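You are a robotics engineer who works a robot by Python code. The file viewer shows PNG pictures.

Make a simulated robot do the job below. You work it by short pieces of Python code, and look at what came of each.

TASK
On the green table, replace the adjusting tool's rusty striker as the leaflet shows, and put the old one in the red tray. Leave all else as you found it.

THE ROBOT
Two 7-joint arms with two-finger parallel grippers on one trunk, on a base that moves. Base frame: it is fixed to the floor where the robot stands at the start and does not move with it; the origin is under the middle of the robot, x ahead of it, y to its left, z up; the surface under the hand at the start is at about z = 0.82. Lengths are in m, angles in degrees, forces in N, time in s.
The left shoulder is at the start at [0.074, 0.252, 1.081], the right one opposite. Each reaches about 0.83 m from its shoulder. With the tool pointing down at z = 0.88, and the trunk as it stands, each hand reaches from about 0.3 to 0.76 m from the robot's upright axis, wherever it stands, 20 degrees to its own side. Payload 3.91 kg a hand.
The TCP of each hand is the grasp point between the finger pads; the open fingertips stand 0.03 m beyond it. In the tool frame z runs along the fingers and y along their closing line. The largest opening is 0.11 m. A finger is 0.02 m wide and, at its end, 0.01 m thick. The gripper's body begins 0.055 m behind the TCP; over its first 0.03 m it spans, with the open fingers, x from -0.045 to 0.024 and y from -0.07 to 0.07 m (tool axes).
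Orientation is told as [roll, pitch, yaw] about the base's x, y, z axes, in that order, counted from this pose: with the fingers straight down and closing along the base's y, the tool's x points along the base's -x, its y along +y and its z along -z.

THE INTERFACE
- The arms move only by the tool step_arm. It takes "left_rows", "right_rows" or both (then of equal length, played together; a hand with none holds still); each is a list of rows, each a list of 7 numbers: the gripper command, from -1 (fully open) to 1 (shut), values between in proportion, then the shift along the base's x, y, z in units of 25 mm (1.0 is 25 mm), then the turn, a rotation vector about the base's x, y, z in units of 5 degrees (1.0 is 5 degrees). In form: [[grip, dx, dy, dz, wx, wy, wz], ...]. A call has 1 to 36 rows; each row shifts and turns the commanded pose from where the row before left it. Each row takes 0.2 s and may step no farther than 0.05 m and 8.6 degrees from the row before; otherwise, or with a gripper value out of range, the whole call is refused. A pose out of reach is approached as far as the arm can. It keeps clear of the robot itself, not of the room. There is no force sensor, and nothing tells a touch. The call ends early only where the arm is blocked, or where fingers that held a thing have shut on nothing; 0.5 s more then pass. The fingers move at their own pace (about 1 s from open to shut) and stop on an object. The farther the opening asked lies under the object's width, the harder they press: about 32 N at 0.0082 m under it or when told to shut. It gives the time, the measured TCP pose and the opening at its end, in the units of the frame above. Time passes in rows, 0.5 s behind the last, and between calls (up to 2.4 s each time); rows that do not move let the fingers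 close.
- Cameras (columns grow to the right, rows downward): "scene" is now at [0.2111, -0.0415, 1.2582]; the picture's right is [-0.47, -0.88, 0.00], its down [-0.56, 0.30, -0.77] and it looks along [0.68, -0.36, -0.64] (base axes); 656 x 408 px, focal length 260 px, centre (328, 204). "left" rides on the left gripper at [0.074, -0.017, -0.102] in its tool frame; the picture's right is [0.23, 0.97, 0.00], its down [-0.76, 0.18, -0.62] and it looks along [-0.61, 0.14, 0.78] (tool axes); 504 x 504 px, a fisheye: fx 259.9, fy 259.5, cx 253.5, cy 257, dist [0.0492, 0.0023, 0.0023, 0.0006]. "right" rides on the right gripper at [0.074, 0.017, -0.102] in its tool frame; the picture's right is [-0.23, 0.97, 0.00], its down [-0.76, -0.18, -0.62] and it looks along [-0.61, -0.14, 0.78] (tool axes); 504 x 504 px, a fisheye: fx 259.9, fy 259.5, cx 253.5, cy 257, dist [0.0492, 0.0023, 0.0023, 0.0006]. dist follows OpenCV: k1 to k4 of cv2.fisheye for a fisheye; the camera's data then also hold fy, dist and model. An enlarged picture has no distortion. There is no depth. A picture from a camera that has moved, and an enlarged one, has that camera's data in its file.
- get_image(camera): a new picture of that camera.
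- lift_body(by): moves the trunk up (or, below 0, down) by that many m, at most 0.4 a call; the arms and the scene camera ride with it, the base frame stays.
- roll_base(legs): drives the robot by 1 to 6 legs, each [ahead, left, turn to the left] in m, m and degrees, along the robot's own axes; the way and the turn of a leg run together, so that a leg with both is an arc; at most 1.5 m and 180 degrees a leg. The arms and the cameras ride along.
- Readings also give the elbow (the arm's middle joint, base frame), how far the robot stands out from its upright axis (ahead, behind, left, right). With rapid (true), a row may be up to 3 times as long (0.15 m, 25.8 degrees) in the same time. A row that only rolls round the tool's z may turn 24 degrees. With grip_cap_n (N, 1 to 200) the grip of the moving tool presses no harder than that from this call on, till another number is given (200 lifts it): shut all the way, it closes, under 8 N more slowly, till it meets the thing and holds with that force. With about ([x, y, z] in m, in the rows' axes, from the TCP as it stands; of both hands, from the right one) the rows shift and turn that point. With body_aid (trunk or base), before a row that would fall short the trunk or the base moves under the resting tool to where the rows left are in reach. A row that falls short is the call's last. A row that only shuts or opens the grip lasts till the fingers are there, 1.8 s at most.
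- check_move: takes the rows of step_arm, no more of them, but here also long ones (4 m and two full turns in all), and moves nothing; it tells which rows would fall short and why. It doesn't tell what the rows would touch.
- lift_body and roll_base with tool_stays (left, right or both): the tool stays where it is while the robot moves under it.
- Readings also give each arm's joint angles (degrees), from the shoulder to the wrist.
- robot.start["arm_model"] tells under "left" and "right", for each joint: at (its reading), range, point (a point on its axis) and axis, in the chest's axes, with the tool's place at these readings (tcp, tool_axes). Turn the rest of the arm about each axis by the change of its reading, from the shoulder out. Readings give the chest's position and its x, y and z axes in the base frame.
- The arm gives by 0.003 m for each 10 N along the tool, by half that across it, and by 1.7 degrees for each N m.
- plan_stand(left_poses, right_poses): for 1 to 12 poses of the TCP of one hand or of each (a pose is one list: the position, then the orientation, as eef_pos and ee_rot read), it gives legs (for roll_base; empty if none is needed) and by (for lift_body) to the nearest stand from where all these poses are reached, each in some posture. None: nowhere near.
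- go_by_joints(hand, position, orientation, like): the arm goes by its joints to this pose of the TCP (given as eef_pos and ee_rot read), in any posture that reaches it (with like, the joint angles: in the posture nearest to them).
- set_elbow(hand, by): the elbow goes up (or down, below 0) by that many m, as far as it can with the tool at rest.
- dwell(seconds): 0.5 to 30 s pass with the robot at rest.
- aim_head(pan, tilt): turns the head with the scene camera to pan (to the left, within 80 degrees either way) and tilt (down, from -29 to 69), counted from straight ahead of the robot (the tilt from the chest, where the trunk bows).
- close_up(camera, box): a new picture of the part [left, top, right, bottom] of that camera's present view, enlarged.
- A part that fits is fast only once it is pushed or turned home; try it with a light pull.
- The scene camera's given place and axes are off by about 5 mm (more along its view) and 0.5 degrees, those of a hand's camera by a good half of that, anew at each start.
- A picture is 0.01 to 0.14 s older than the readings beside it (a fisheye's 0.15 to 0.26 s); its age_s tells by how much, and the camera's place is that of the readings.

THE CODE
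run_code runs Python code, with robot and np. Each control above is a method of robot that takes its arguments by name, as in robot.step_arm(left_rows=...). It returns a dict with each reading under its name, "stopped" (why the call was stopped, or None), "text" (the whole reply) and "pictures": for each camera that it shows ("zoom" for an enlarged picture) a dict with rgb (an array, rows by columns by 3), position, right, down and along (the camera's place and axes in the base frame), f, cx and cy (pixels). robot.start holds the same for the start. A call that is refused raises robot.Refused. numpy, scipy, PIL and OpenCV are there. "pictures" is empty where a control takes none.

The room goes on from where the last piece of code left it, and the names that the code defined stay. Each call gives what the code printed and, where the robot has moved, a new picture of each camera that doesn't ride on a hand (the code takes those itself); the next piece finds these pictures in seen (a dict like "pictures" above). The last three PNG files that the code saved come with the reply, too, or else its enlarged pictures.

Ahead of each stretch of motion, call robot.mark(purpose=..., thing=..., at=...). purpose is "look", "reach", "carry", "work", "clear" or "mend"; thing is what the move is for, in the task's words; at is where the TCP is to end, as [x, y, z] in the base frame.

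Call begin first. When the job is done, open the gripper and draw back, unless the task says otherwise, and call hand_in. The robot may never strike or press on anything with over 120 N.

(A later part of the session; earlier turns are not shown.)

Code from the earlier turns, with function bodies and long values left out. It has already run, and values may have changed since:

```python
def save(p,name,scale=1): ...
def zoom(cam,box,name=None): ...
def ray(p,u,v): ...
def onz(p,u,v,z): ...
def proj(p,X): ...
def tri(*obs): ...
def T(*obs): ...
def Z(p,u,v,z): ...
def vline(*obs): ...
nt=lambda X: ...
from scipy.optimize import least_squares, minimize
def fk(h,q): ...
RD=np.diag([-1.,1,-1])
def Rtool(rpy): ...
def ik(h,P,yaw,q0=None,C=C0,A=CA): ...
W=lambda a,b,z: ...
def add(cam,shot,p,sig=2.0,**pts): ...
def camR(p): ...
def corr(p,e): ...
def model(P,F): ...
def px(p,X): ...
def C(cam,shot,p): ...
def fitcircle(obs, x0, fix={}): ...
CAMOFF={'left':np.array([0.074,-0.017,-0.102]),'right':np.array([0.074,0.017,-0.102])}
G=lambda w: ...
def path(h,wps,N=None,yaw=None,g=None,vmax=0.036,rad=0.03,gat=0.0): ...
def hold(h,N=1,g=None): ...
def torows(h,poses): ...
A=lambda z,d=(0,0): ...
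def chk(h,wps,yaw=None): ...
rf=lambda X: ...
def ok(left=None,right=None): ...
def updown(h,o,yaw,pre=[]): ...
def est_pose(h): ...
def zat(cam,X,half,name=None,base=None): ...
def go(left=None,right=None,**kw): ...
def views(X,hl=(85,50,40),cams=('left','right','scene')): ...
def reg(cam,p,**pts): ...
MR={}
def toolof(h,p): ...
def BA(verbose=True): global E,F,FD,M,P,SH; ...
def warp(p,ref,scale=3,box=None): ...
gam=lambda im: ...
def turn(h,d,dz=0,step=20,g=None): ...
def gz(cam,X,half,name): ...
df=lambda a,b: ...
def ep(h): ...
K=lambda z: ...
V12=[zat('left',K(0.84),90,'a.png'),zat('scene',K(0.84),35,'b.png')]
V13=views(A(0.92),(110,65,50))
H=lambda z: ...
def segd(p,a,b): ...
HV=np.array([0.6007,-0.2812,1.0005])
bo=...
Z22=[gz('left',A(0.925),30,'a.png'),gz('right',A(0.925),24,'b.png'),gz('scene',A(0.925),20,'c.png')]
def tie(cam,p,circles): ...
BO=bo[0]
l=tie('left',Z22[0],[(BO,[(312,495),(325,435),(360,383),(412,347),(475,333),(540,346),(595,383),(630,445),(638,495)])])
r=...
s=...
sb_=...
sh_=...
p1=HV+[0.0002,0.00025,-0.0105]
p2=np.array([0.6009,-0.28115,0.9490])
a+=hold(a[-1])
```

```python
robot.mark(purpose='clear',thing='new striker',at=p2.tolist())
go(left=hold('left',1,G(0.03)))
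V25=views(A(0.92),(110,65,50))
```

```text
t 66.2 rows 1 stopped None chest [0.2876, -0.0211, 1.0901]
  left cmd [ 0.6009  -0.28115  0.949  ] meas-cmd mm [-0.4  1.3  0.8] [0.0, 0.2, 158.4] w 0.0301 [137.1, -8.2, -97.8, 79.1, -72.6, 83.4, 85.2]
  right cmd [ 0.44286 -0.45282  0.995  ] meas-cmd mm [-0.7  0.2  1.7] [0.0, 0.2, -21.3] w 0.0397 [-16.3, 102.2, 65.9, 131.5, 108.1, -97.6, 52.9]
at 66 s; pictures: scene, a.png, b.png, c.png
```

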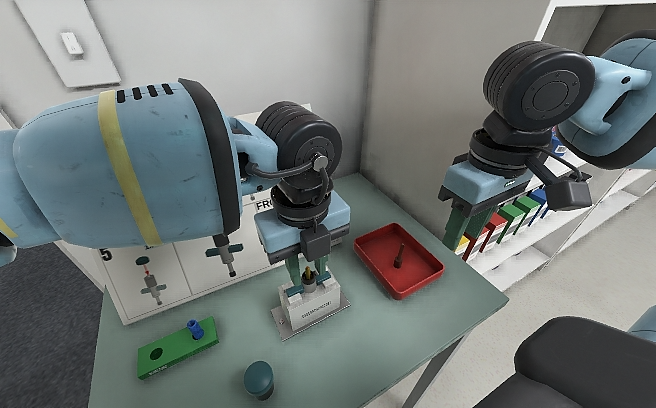

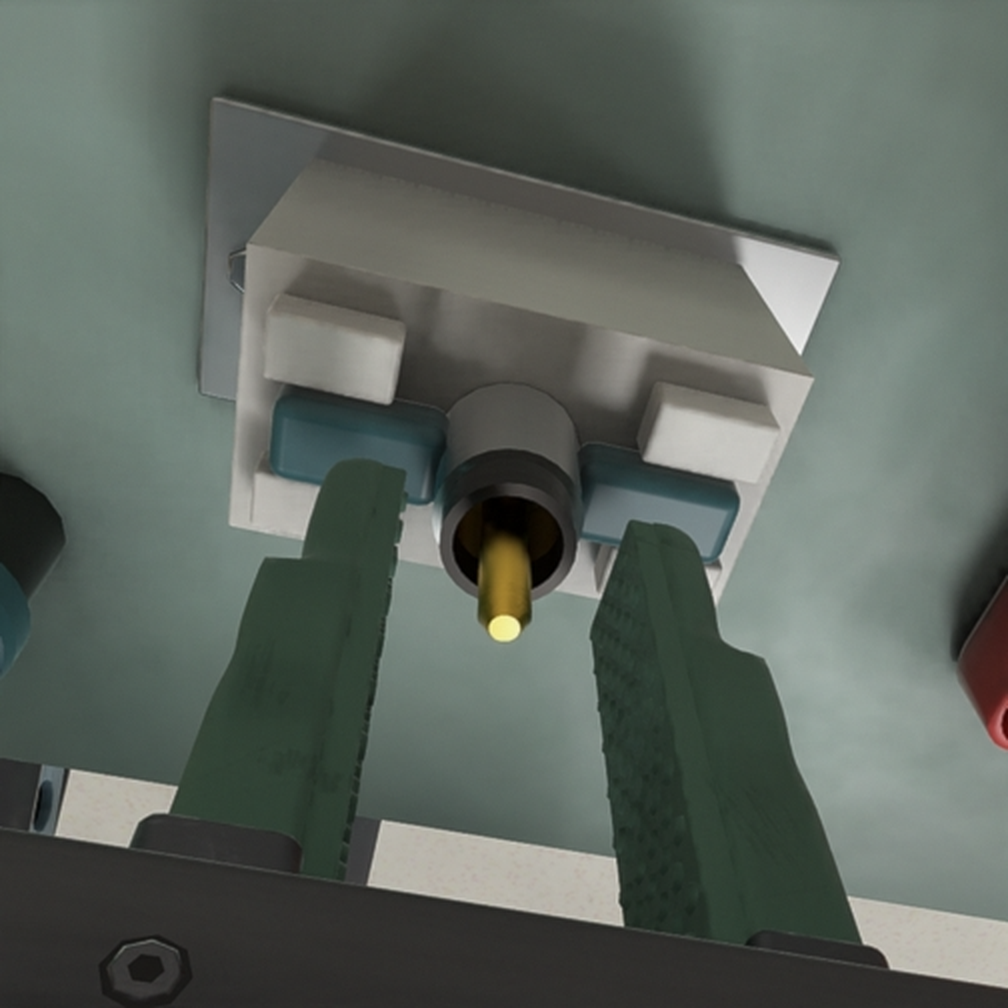

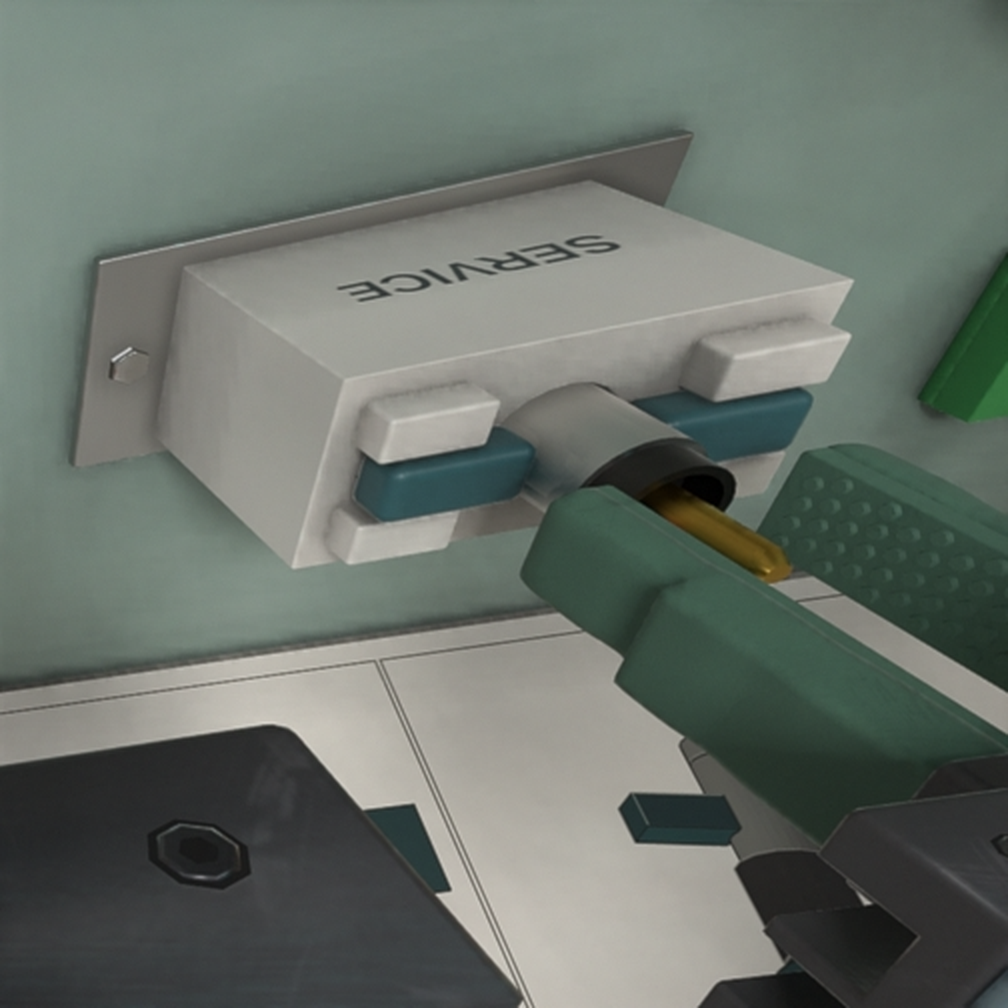

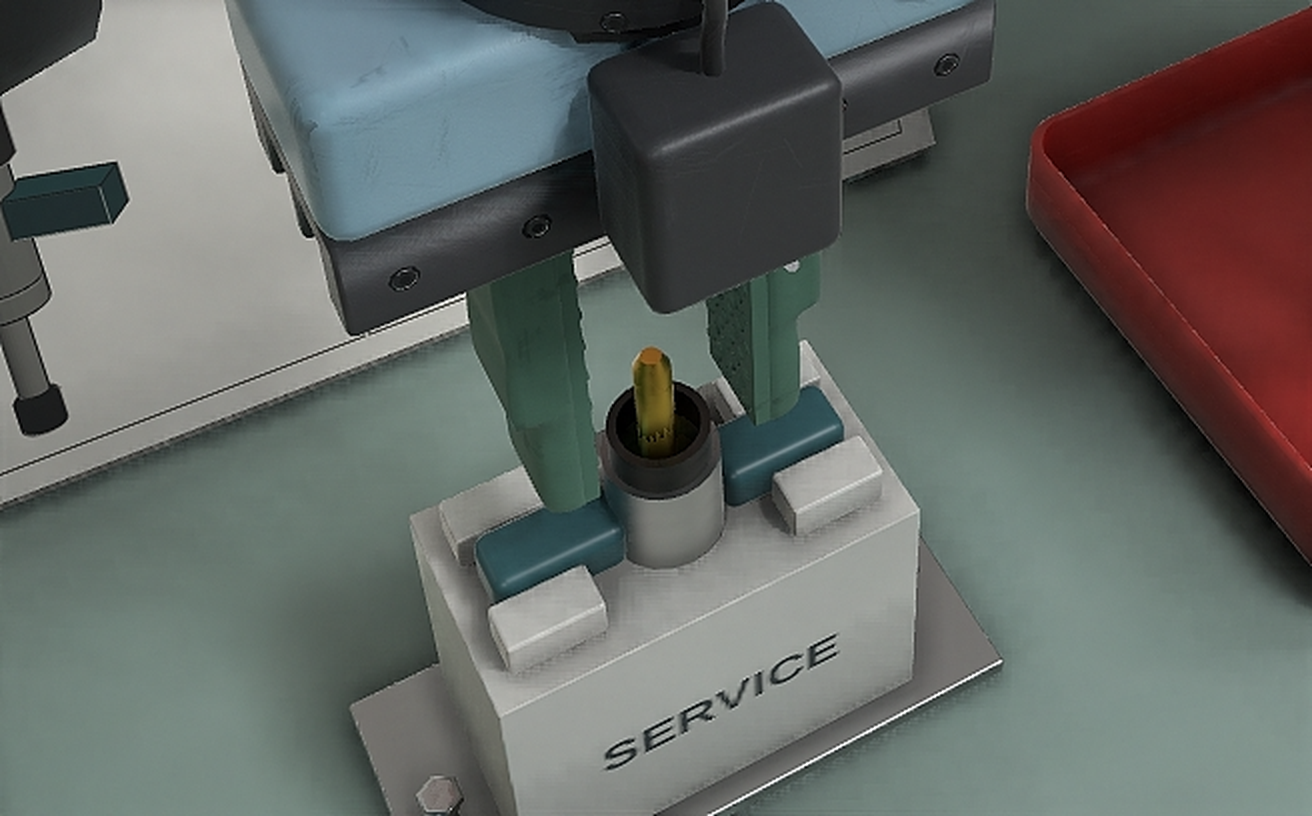

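```python
l=reg('left',V25[0],pBL=(213,100),pBR=(840,261),pFL=(200,392),bBL=(315,161),bBR=(740,265),tBL=(248,243),tBR=(814,379),tFL=(229,526))
r=reg('right',V25[1],pFR=(100,261),pFL=(693,132),pBR=(74,466),bFL=(593,180),tFR=(344,380),tFL=(854,281),tBR=(293,569))
s=reg('scene',V25[2],pFR=(1002,660),pBL=(350,706),bFR=(913,678),tFR=(920,511),tFL=(502,714),tBL=(410,516),tBR=(806,340))
TIP=tri((l,504/2,628/2),(r,781/2,572/2),(s,651/2,356/2));print('new tip',TIP)
print('old tip',tri((C('left',6,V13[0]),495/2,618/2),(C('scene',6,V13[2]),652/2,351/2),(C('right',6,V13[1]),601/2,588/2)))
assert abs(TIP[0][2]-0.9379)<0.001
SP2=np.array([0.7032,-0.1284,0.8799])
robot.mark(purpose='reach',thing='spring',at=SP2.tolist())
a=path('left',[p2+[0,0,0.045],SP2+[0,0,0.07],SP2],rad=[(0.022,0.03),(0.06,0.045)]);a+=hold(a[-1])
go(left=a);ep('left')
V26=[zat('left',H(0.84),110,'a.png'),zat('scene',H(0.84),32,'b.png')]
```

```text
reg left [-0.00105 -0.00041 -0.00056  0.00062 -0.00127 -0.00172] rms 0.91
reg right [-0.00098 -0.00031  0.00025 -0.00029 -0.00105 -0.00074] rms 1.21
reg scene [-0.00018  0.00009 -0.00016  0.00015 -0.00005 -0.00009] rms 0.77
new tip (array([ 0.60057, -0.27995,  0.93816]), [0.00024949024049743517, 0.0002833094687167247, 9.524853110096885e-05])
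old tip (array([ 0.60108, -0.28106,  0.93836]), [0.000254972442597902, 0.000284841171461184, 0.00028942390063248593])
t 69.0 rows 13 stopped None chest [0.2876, -0.0212, 1.0902]
  left cmd [ 0.7032 -0.1284  0.8799] meas-cmd mm [-1.2  0.5 -0.9] [0.0, 0.2, 158.3] w 0.0301 [131.4, 20.4, -104.2, 100.9, -82.5, 77.8, 78.5]
  right cmd [ 0.44286 -0.45282  0.995  ] meas-cmd mm [-0.7  0.2  1.7] [0.0, 0.2, -21.3] w 0.0397 [-16.3, 102.2, 65.9, 131.5, 108.1, -97.6, 52.9]
left est-cmd mm [[-1.2, 0.5, -0.9], [-1.3, 1.6, -1.2]]
at 69 s; pictures: scene, a.png, b.png
```

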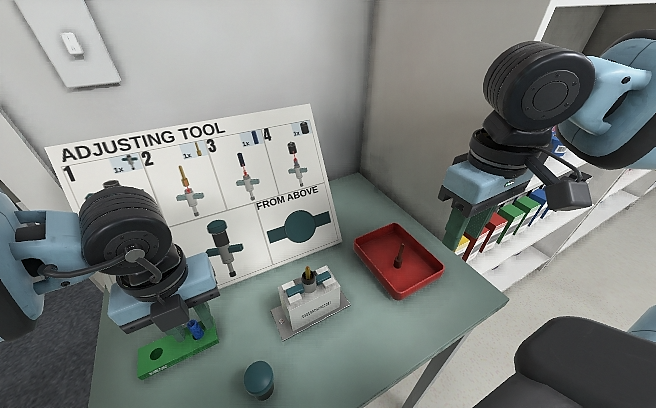

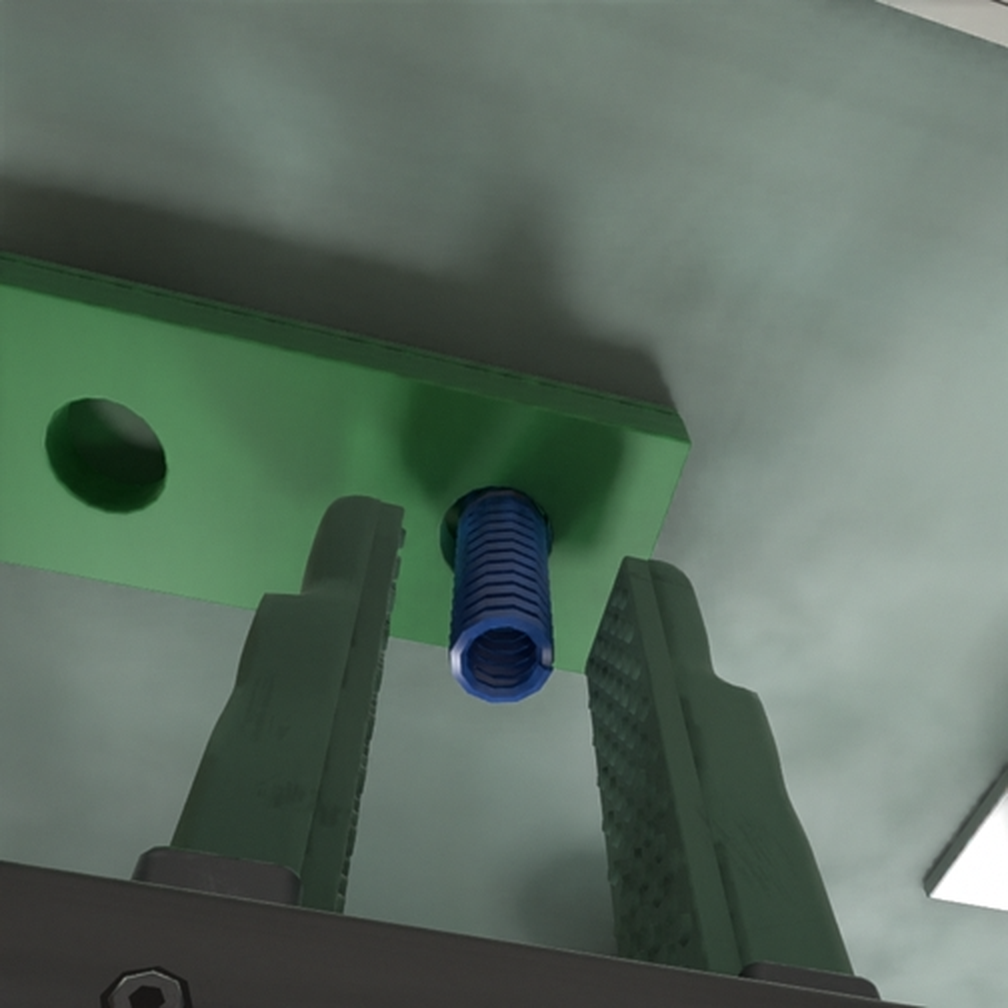

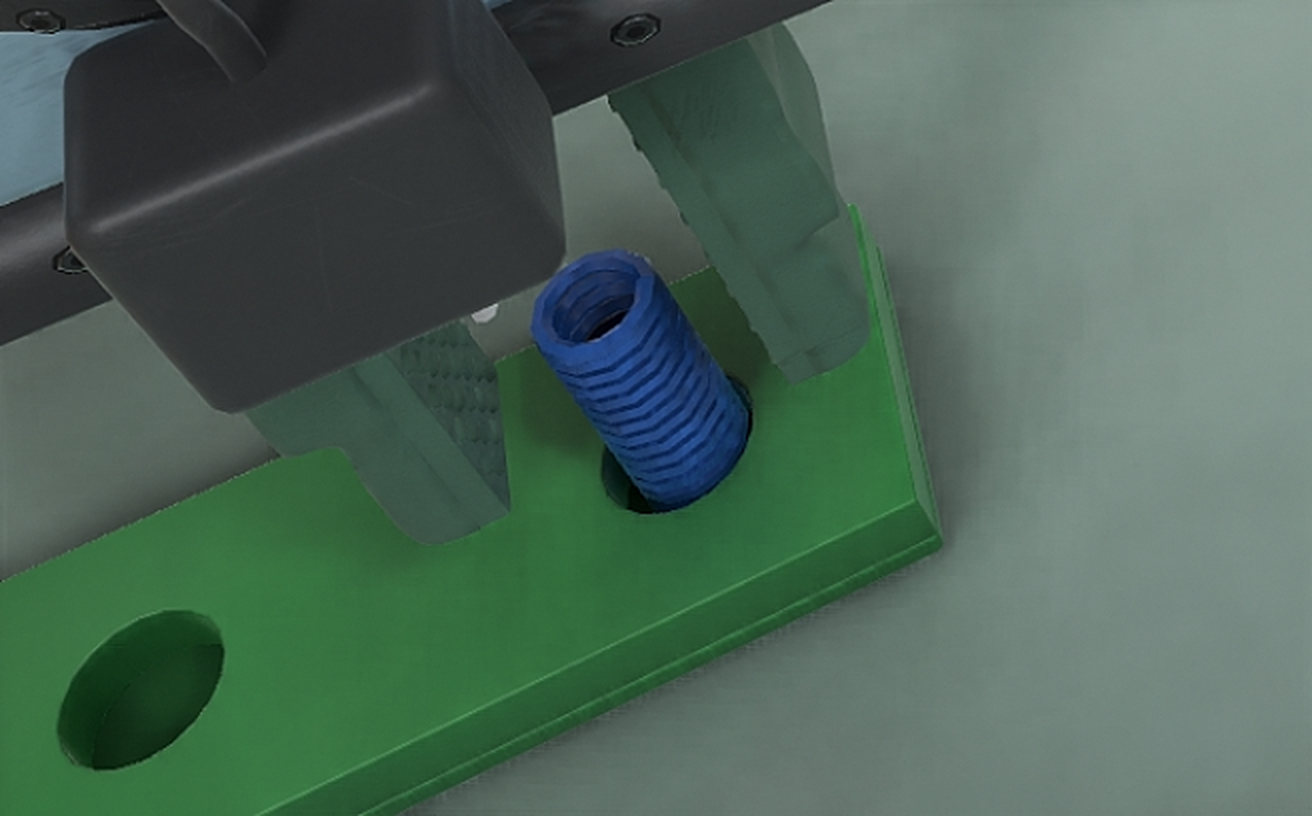

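```python
robot.mark(purpose='reach',thing='spring',at=SP2.tolist())
go(left=hold('left',1,1.0))
HV2=np.array([0.6010,-0.2810,0.9995])
robot.mark(purpose='carry',thing='spring',at=[0.601,-0.281,0.950])
a=path('left',[np.r_[SP2[:2],1.0],HV2+[0,0,0.02],HV2],rad=[(0.08,0.06),(0.03,0.017)]);a+=hold(a[-1],2)
go(left=a);ep('left')
Z27=[gz('left',A(0.93),34,'a.png'),gz('right',A(0.935),28,'b.png'),gz('scene',A(0.935),22,'c.png')]
```

```text
t 70.5 rows 1 stopped None chest [0.2876, -0.0211, 1.0902]
  left cmd [ 0.7032 -0.1284  0.8799] meas-cmd mm [-1.1  0.7 -1. ] [0.0, 0.2, 158.4] w 0.0135 [131.4, 20.4, -104.3, 100.9, -82.5, 77.8, 78.5]
  right cmd [ 0.44286 -0.45282  0.995  ] meas-cmd mm [-0.7  0.2  1.7] [0.0, 0.2, -21.3] w 0.0397 [-16.3, 102.2, 65.9, 131.5, 108.1, -97.6, 52.9]
t 73.6 rows 15 stopped None chest [0.2882, -0.0199, 1.0914]
  left cmd [ 0.601  -0.281   0.9995] meas-cmd mm [-0.9  0.5 -0.1] [0.0, 0.2, 158.4] w 0.0135 [140.8, -8.2, -94.0, 76.6, -69.6, 88.0, 83.8]
  right cmd [ 0.44286 -0.45282  0.995  ] meas-cmd mm [-0.8  0.2  1.7] [0.0, 0.2, -21.3] w 0.0397 [-16.6, 102.2, 65.7, 131.6, 107.9, -97.4, 52.9]
left est-cmd mm [[-0.9, 0.5, -0.1], [-2.8, 0.2, -1.0]]
at 74 s; pictures: scene, a.png, b.png, c.png
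```

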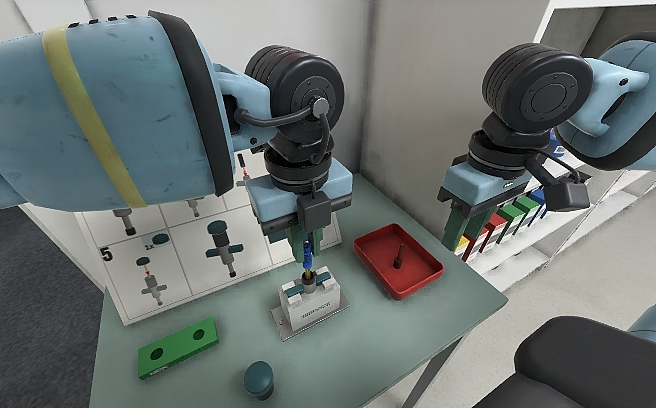

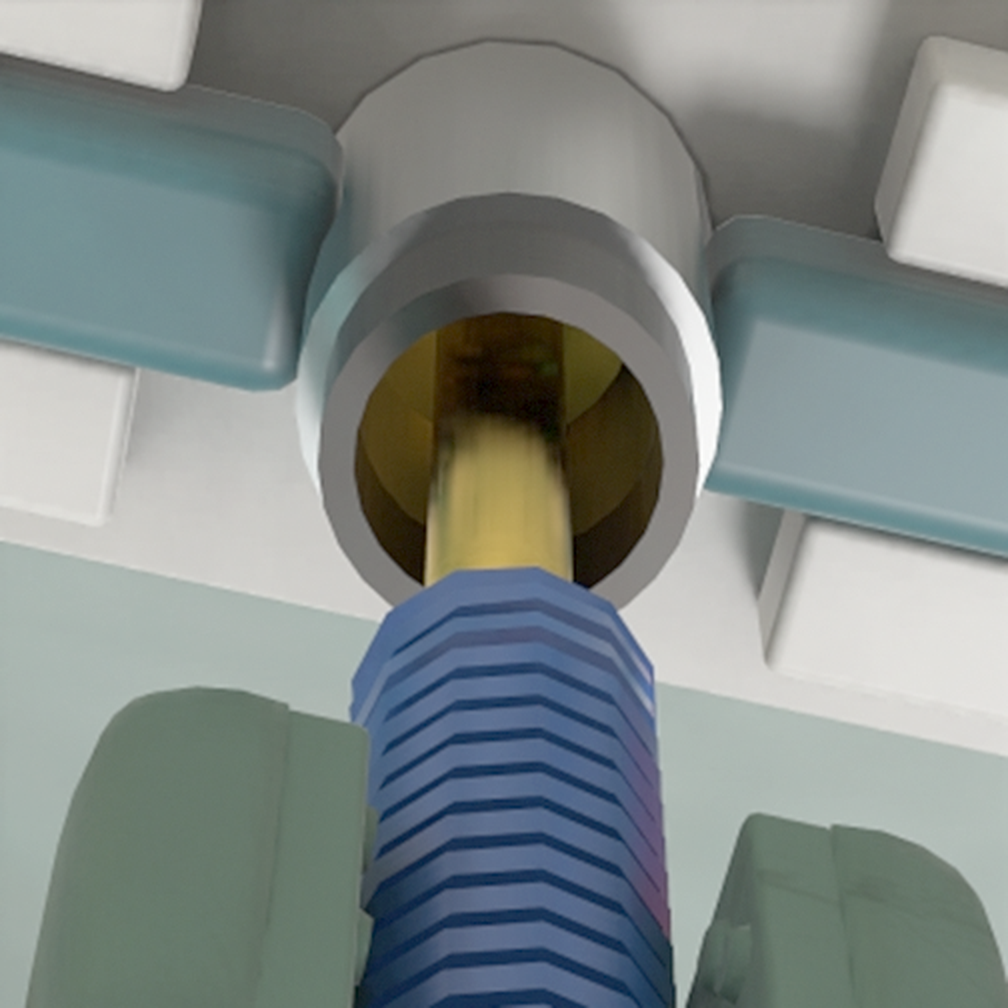

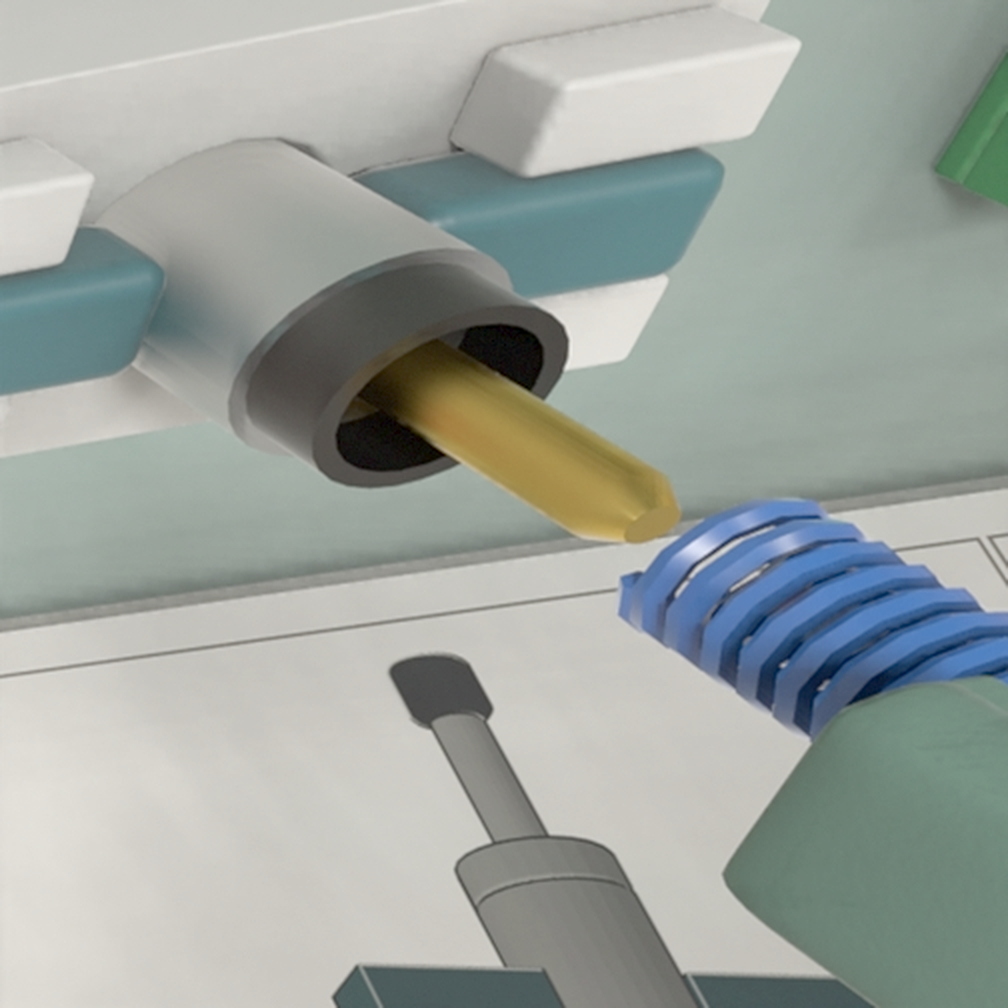

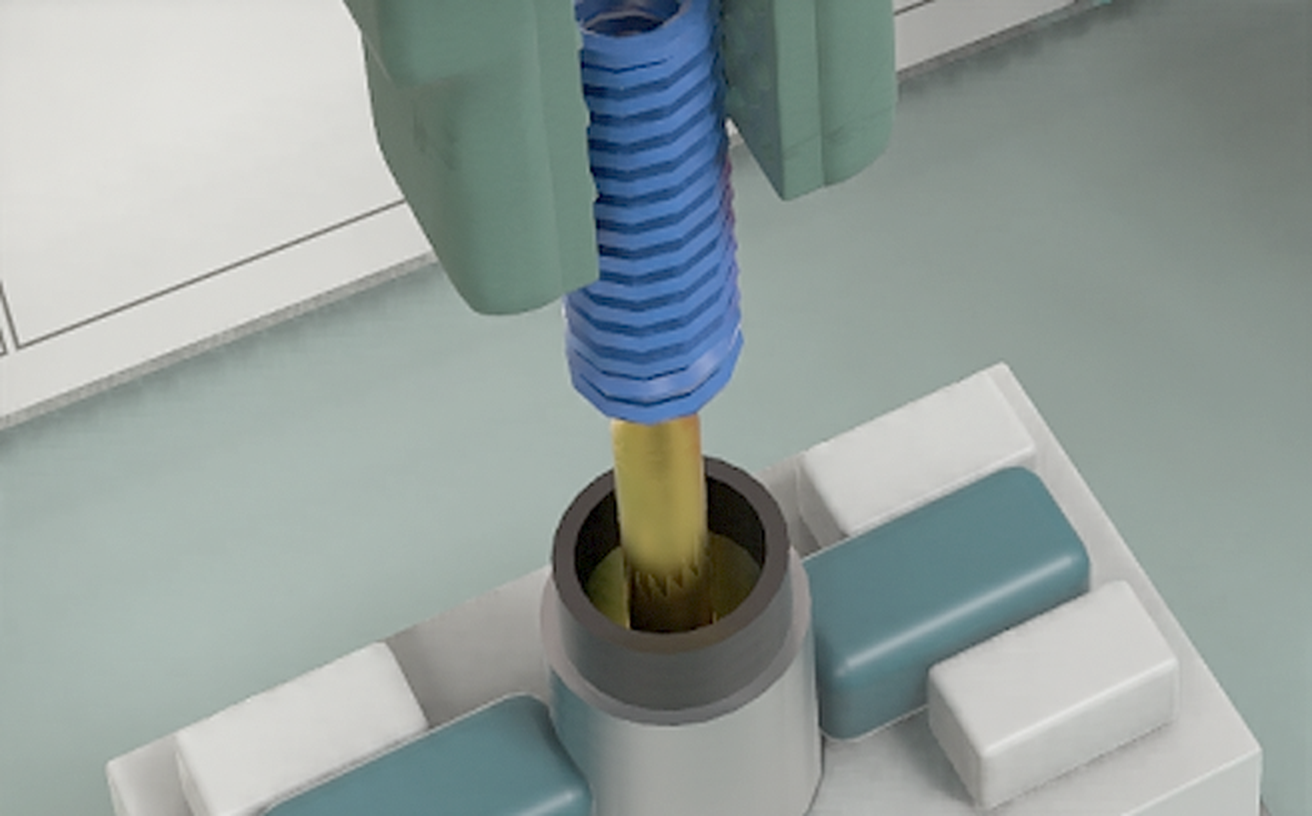

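```python
l=tie('left',Z27[0],[(BO,[(355,465),(380,377),(440,326),(510,312),(580,328),(638,380),(664,460),(640,543),(600,582),(385,552)])])
r=tie('right',Z27[1],[(BO,[(335,438),(352,400),(400,358),(470,326),(515,326),(544,355),(532,388),(378,471),(425,465),(346,461)])])
s=tie('scene',Z27[2],[(BO,[(574,555),(595,505),(590,595),(630,627),(672,633),(720,620),(757,585),(768,550),(745,497)])])
sb_=fitcircle([(l,[(351,683),(385,612),(455,571),(538,567),(612,601),(655,668)]),(r,[(817,502),(790,498),(752,501),(705,519),(665,548),(640,578),(619,612)]),(s,[(572,385),(606,415),(652,424),(699,412),(733,380),(744,340)])],[.601,-.281,.943,.007]);print(sb_,(sb_[0]-BO)*1000)
print('tip',onz(r,653/2,525/2,0.9382))
```

```text
tie left [-0.56 -1.03 -0.24  0.94 -0.51 -0.18] 0.38
tie right [-1.03 -0.16  0.38  0.05 -0.87  0.14] 0.94
tie scene [-0.14 -0.14  0.07  0.26 -0.08 -0.12] 0.89
(array([ 0.6004 , -0.28046,  0.94512,  0.00721]), 0.19) [-0.50713  0.48398 27.85361 -0.83169]
tip [ 0.60093 -0.28036  0.9382 ]
at 74 s; pictures: none, as the robot has not moved
```

```python
p3=np.array([0.60145,-0.28135,0.9495])
robot.mark(purpose='carry',thing='spring',at=p3.tolist())
a=path('left',[np.r_[p3[:2],0.992],p3],rad=0.003,N=8);a+=hold(a[-1])
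go(left=a);ep('left')
V28=views(A(0.92),(110,65,50))
```

```text
t 75.5 rows 9 stopped None chest [0.2893, -0.0191, 1.0892]
  left cmd [ 0.60145 -0.28135  0.9495 ] meas-cmd mm [-0.4  1.2  0.3] [0.0, 0.2, 158.5] w 0.0135 [137.8, -8.3, -98.4, 79.0, -71.8, 82.8, 84.9]
  right cmd [ 0.44286 -0.45282  0.995  ] meas-cmd mm [-0.8  0.4  1.8] [0.0, 0.2, -21.3] w 0.0397 [-16.4, 102.2, 65.9, 131.5, 108.1, -97.6, 52.9]
left est-cmd mm [[-0.4, 1.2, 0.3], [-1.4, 2.2, 0.4]]
at 76 s; pictures: scene, a.png, b.png, c.png
```

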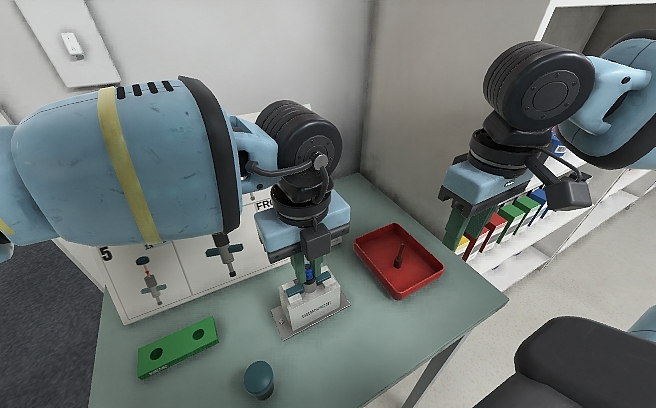

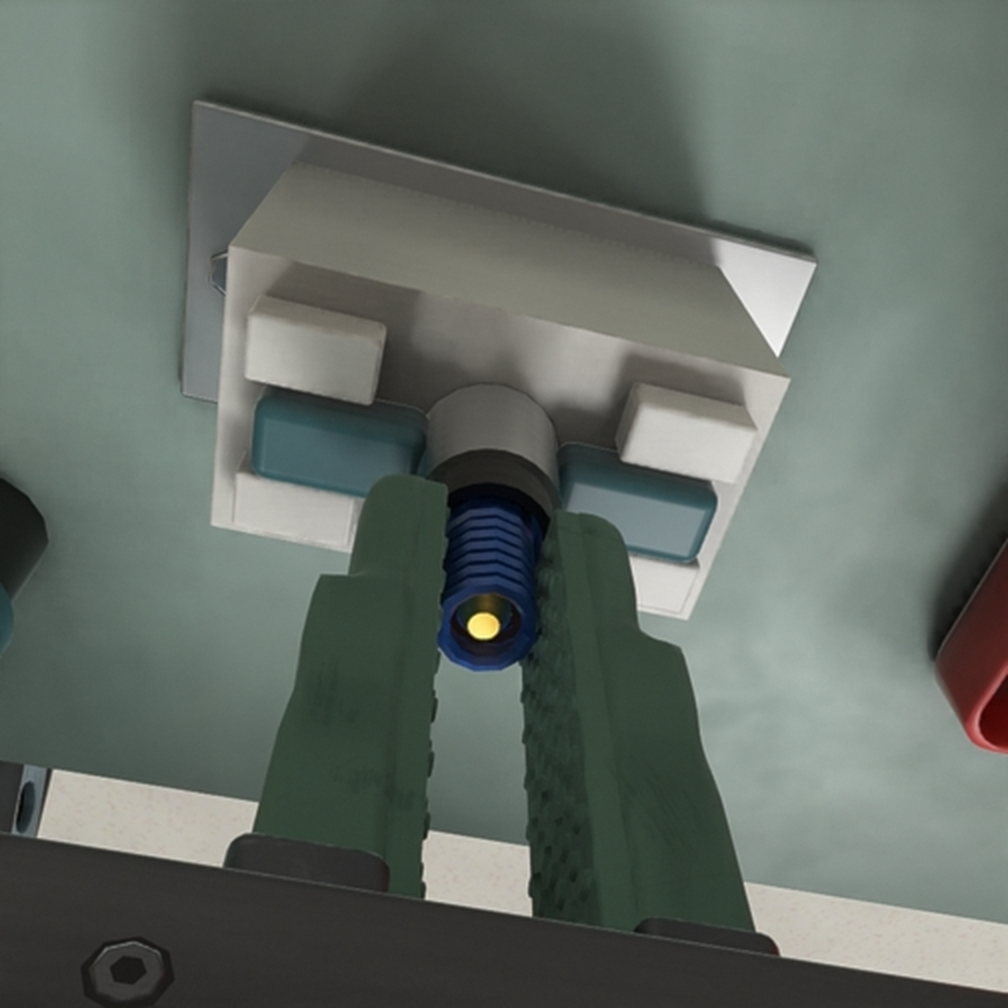

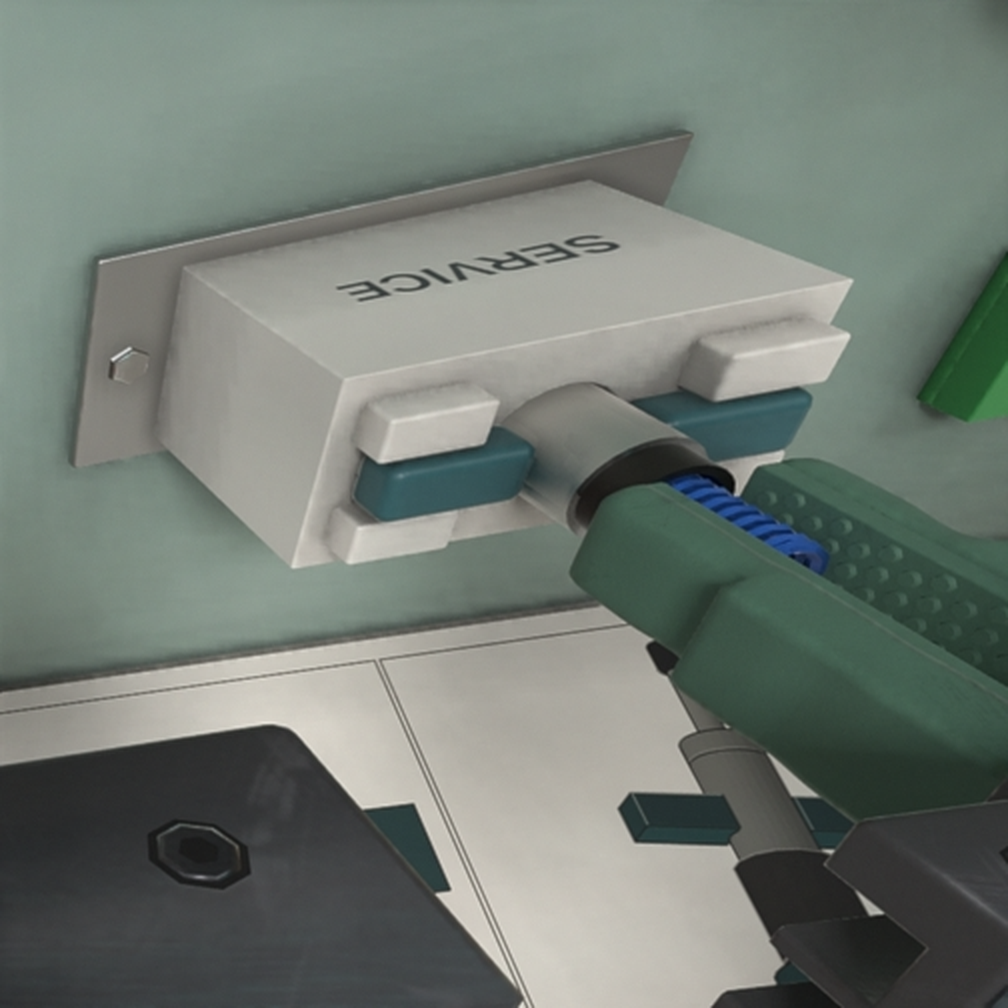

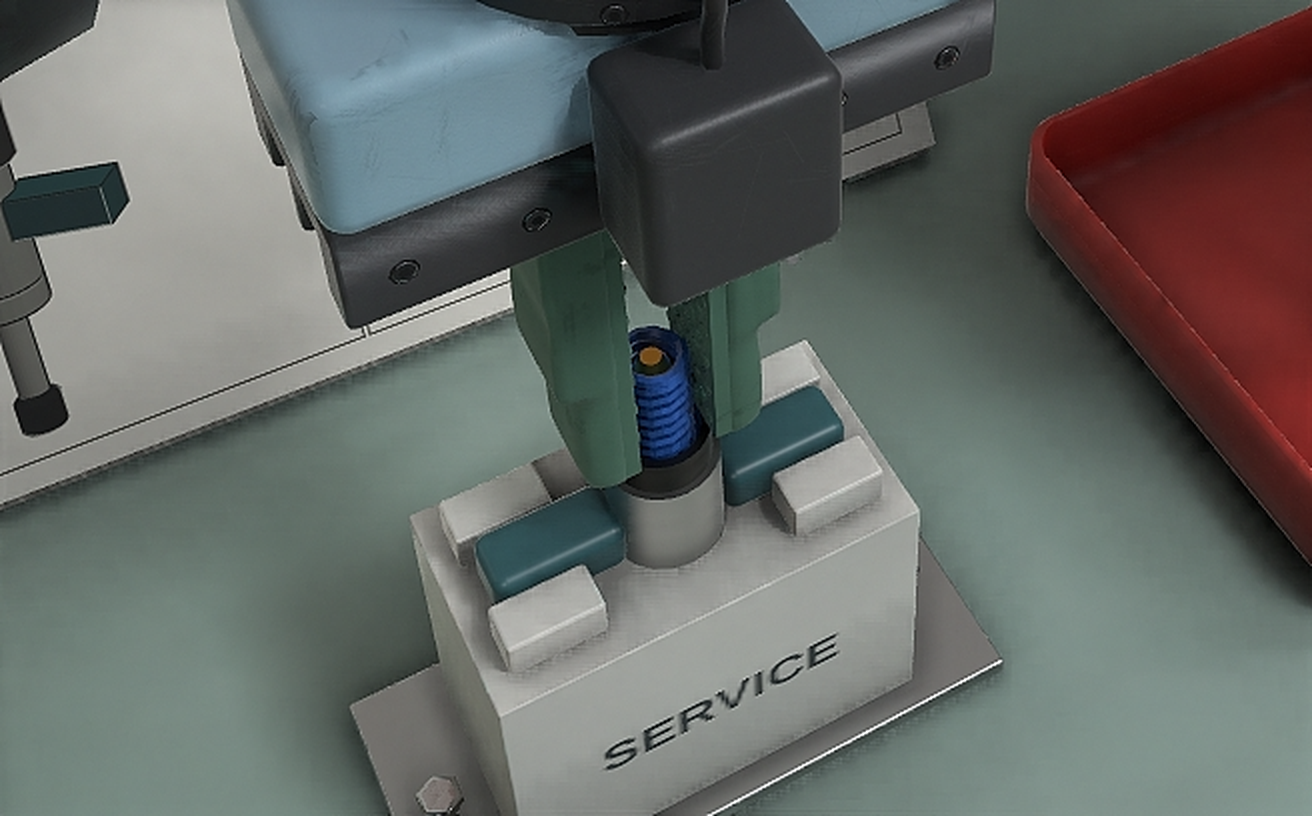

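```python
robot.mark(purpose='clear',thing='spring',at=p3.tolist())
go(left=hold('left',1,G(0.03)))
KP=K(0.8858)+[0.0006,-0.0006,0]
robot.mark(purpose='reach',thing='black cap with teal pad',at=KP.tolist())
a=path('left',[p3+[0,0,0.045],KP+[0,0,0.075],KP],rad=[(0.022,0.03),(0.055,0.045)],yaw=198.5,g=G(0.056));a+=hold(a[-1])
go(left=a,grip_cap_n=200);ep('left')
V29=[zat('left',K(0.84),90,'a.png'),zat('scene',K(0.84),35,'b.png'),zat('scene',A(0.90),42,'c.png')]
```

```text
t 76.1 rows 1 stopped None chest [0.2894, -0.0192, 1.0891]
  left cmd [ 0.60145 -0.28135  0.9495 ] meas-cmd mm [-1.3  1.3 -0.6] [0.0, 0.2, 158.5] w 0.0297 [137.7, -8.3, -98.5, 79.1, -71.9, 82.7, 85.0]
  right cmd [ 0.44286 -0.45282  0.995  ] meas-cmd mm [-0.7  0.3  1.7] [0.0, 0.2, -21.3] w 0.0397 [-16.4, 102.2, 65.9, 131.5, 108.1, -97.6, 52.9]
t 78.6 rows 11 stopped None chest [0.2887, -0.019, 1.0909]
  left cmd [ 0.57055 -0.14987  0.8858 ] meas-cmd mm [-0.9  1.7  0.4] [-0.1, 0.0, -161.7] w 0.0556 [140.2, 8.3, -108.1, 114.7, -78.2, 68.8, 140.9]
  right cmd [ 0.44286 -0.45282  0.995  ] meas-cmd mm [-0.7  0.3  1.7] [0.0, 0.2, -21.3] w 0.0397 [-16.5, 102.2, 65.8, 131.5, 108.0, -97.5, 52.9]
left est-cmd mm [[-0.9, 1.7, 0.4], [-1.8, 1.5, -1.2]]
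at 79 s; pictures: scene, a.png, b.png, c.png
```

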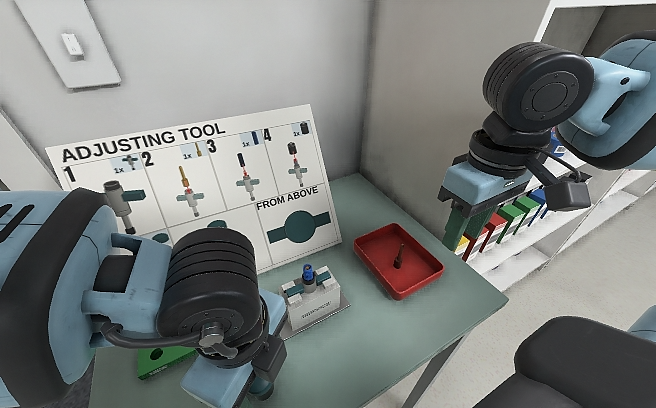

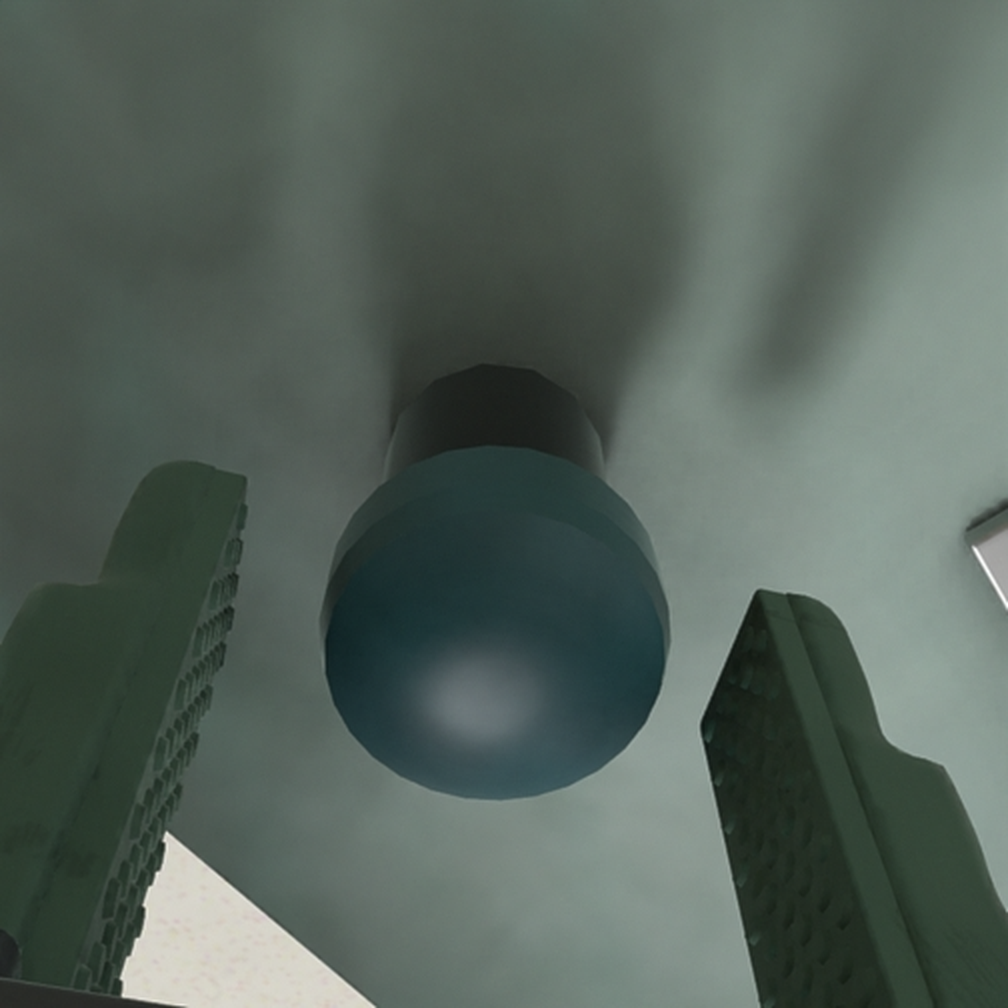

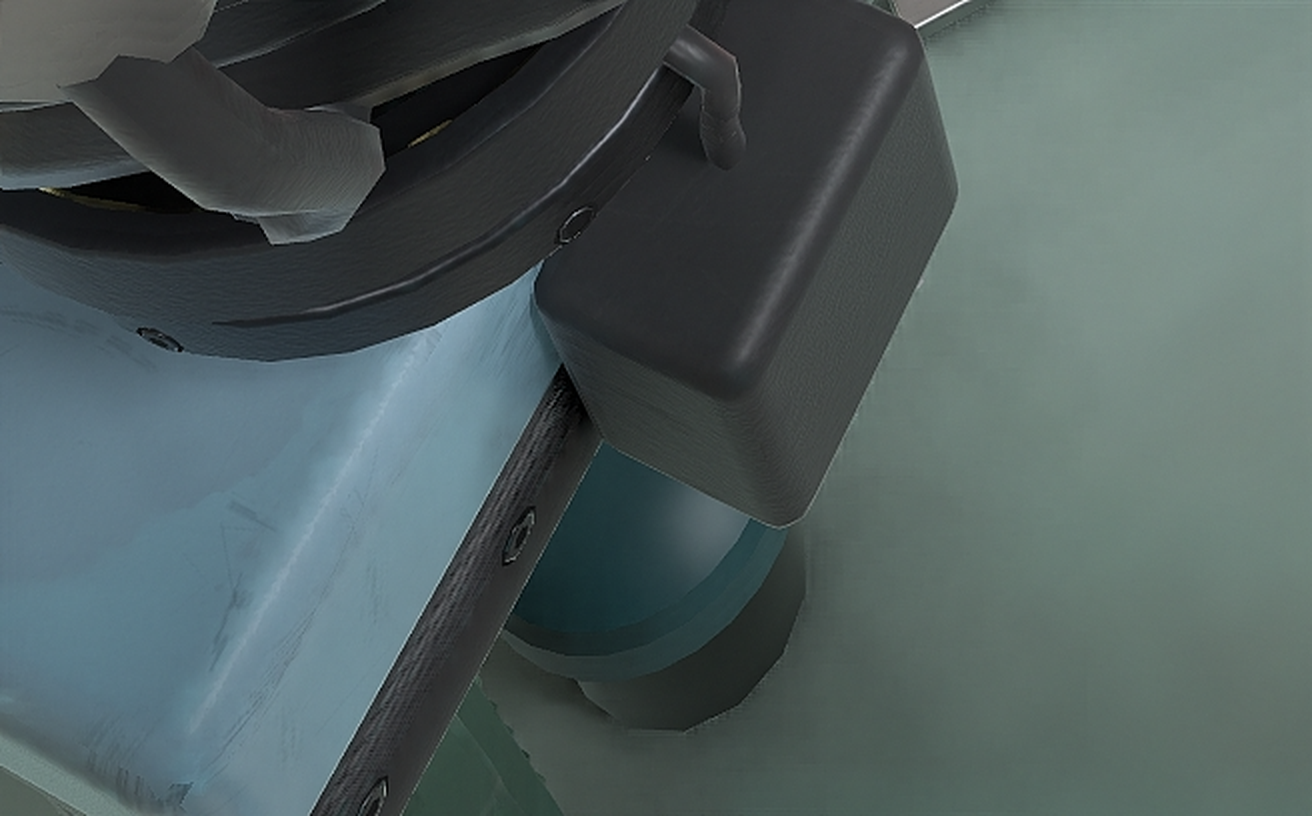

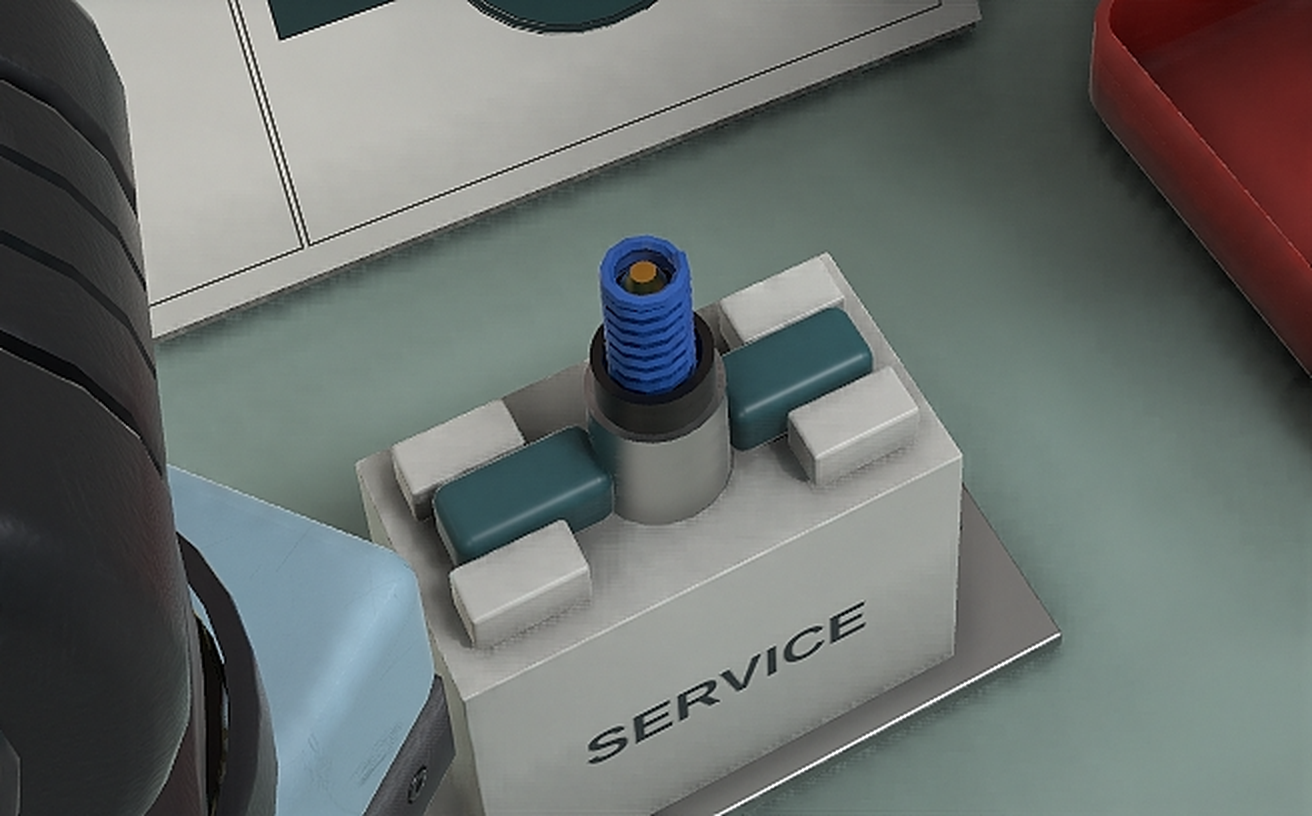

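```python
def handcam(h,p):
    q=dict(p);q['position']=RD@CAMOFF[h];q['right'],q['down'],q['along']=(RD@MR[h]).T;return corr(q,E[h])
h0=handcam('left',V12[0]);h1=handcam('left',V29[0])
print('before pad rim',fitcircle([(h0,[(500,811),(400,781),(600,781),(333,680),(668,690),(500,521)])],[0,0,-.017,.018],{2:-0.0172}))
print('now pad rim',fitcircle([(h1,[(495,800),(395,771),(597,770),(327,670),(664,678),(495,511)])],[0,0,-.017,.018],{2:-0.0172}))
print('before cap',fitcircle([(h0,[(462,378),(515,371),(564,387),(421,409)])],[0,0,-.066,.015],{2:-0.0663,3:0.015}))
print('now cap',fitcircle([(h1,[(433,380),(482,363),(535,369),(577,400),(398,417)])],[0,0,-.066,.015],{2:-0.0663,3:0.015}))
```

```text
before pad rim (array([ 0.00038,  0.00014, -0.0172 ,  0.01798]), 0.11)
now pad rim (array([-0.00069,  0.00064, -0.0172 ,  0.01788]), 0.06)
before cap (array([ 0.00006,  0.00059, -0.0663 ,  0.015  ]), 0.07)
now cap (array([-0.00054,  0.0005 , -0.0663 ,  0.015  ]), 0.09)
at 79 s; pictures: none, as the robot has not moved
```

```python
KP2=KP+[0.0007,-0.0003,0]
robot.mark(purpose='reach',thing='black cap with teal pad',at=KP2.tolist())
go(left=[(KP2,198.5,G(0.046)),(KP2,198.5,1.0)])
HV3=np.array([0.6019,-0.2818,0.988])
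robot.mark(purpose='carry',thing='black cap with teal pad',at=[0.6019,-0.2818,0.981])
a=path('left',[np.r_[KP2[:2],1.025],np.r_[HV3[:2],1.035],HV3],rad=[(0.08,0.06),(0.03,0.02)],yaw=237.5,vmax=0.032);a+=hold(a[-1],2)
go(left=a);ep('left')
Z30=[gz('left',A(0.92),50,'a.png'),gz('right',A(0.925),32,'b.png'),gz('scene',A(0.92),25,'c.png')]
```

```text
t 79.9 rows 2 stopped None chest [0.2887, -0.019, 1.0909]
  left cmd [ 0.57125 -0.15017  0.8858 ] meas-cmd mm [-0.9  1.4  0.5] [0.0, 0.0, -161.7] w 0.0366 [140.2, 8.4, -108.1, 114.5, -78.2, 68.8, 140.7]
  right cmd [ 0.44286 -0.45282  0.995  ] meas-cmd mm [-0.7  0.3  1.7] [0.0, 0.2, -21.3] w 0.0397 [-16.5, 102.2, 65.8, 131.5, 108.0, -97.5, 52.9]
t 83.2 rows 16 stopped None chest [0.2887, -0.019, 1.0906]
  left cmd [ 0.6019 -0.2818  0.988 ] meas-cmd mm [-0.5  0.3  0.1] [-0.1, 0.0, -122.6] w 0.0366 [146.2, -9.5, -102.4, 76.4, -61.5, 81.0, 159.6]
  right cmd [ 0.44286 -0.45282  0.995  ] meas-cmd mm [-0.8  0.2  1.6] [0.0, 0.2, -21.3] w 0.0397 [-16.4, 102.2, 65.8, 131.5, 108.1, -97.5, 52.9]
left est-cmd mm [[-0.5, 0.3, 0.1], [-1.5, -1.4, 0.4]]
at 83 s; pictures: scene, a.png, b.png, c.png
```

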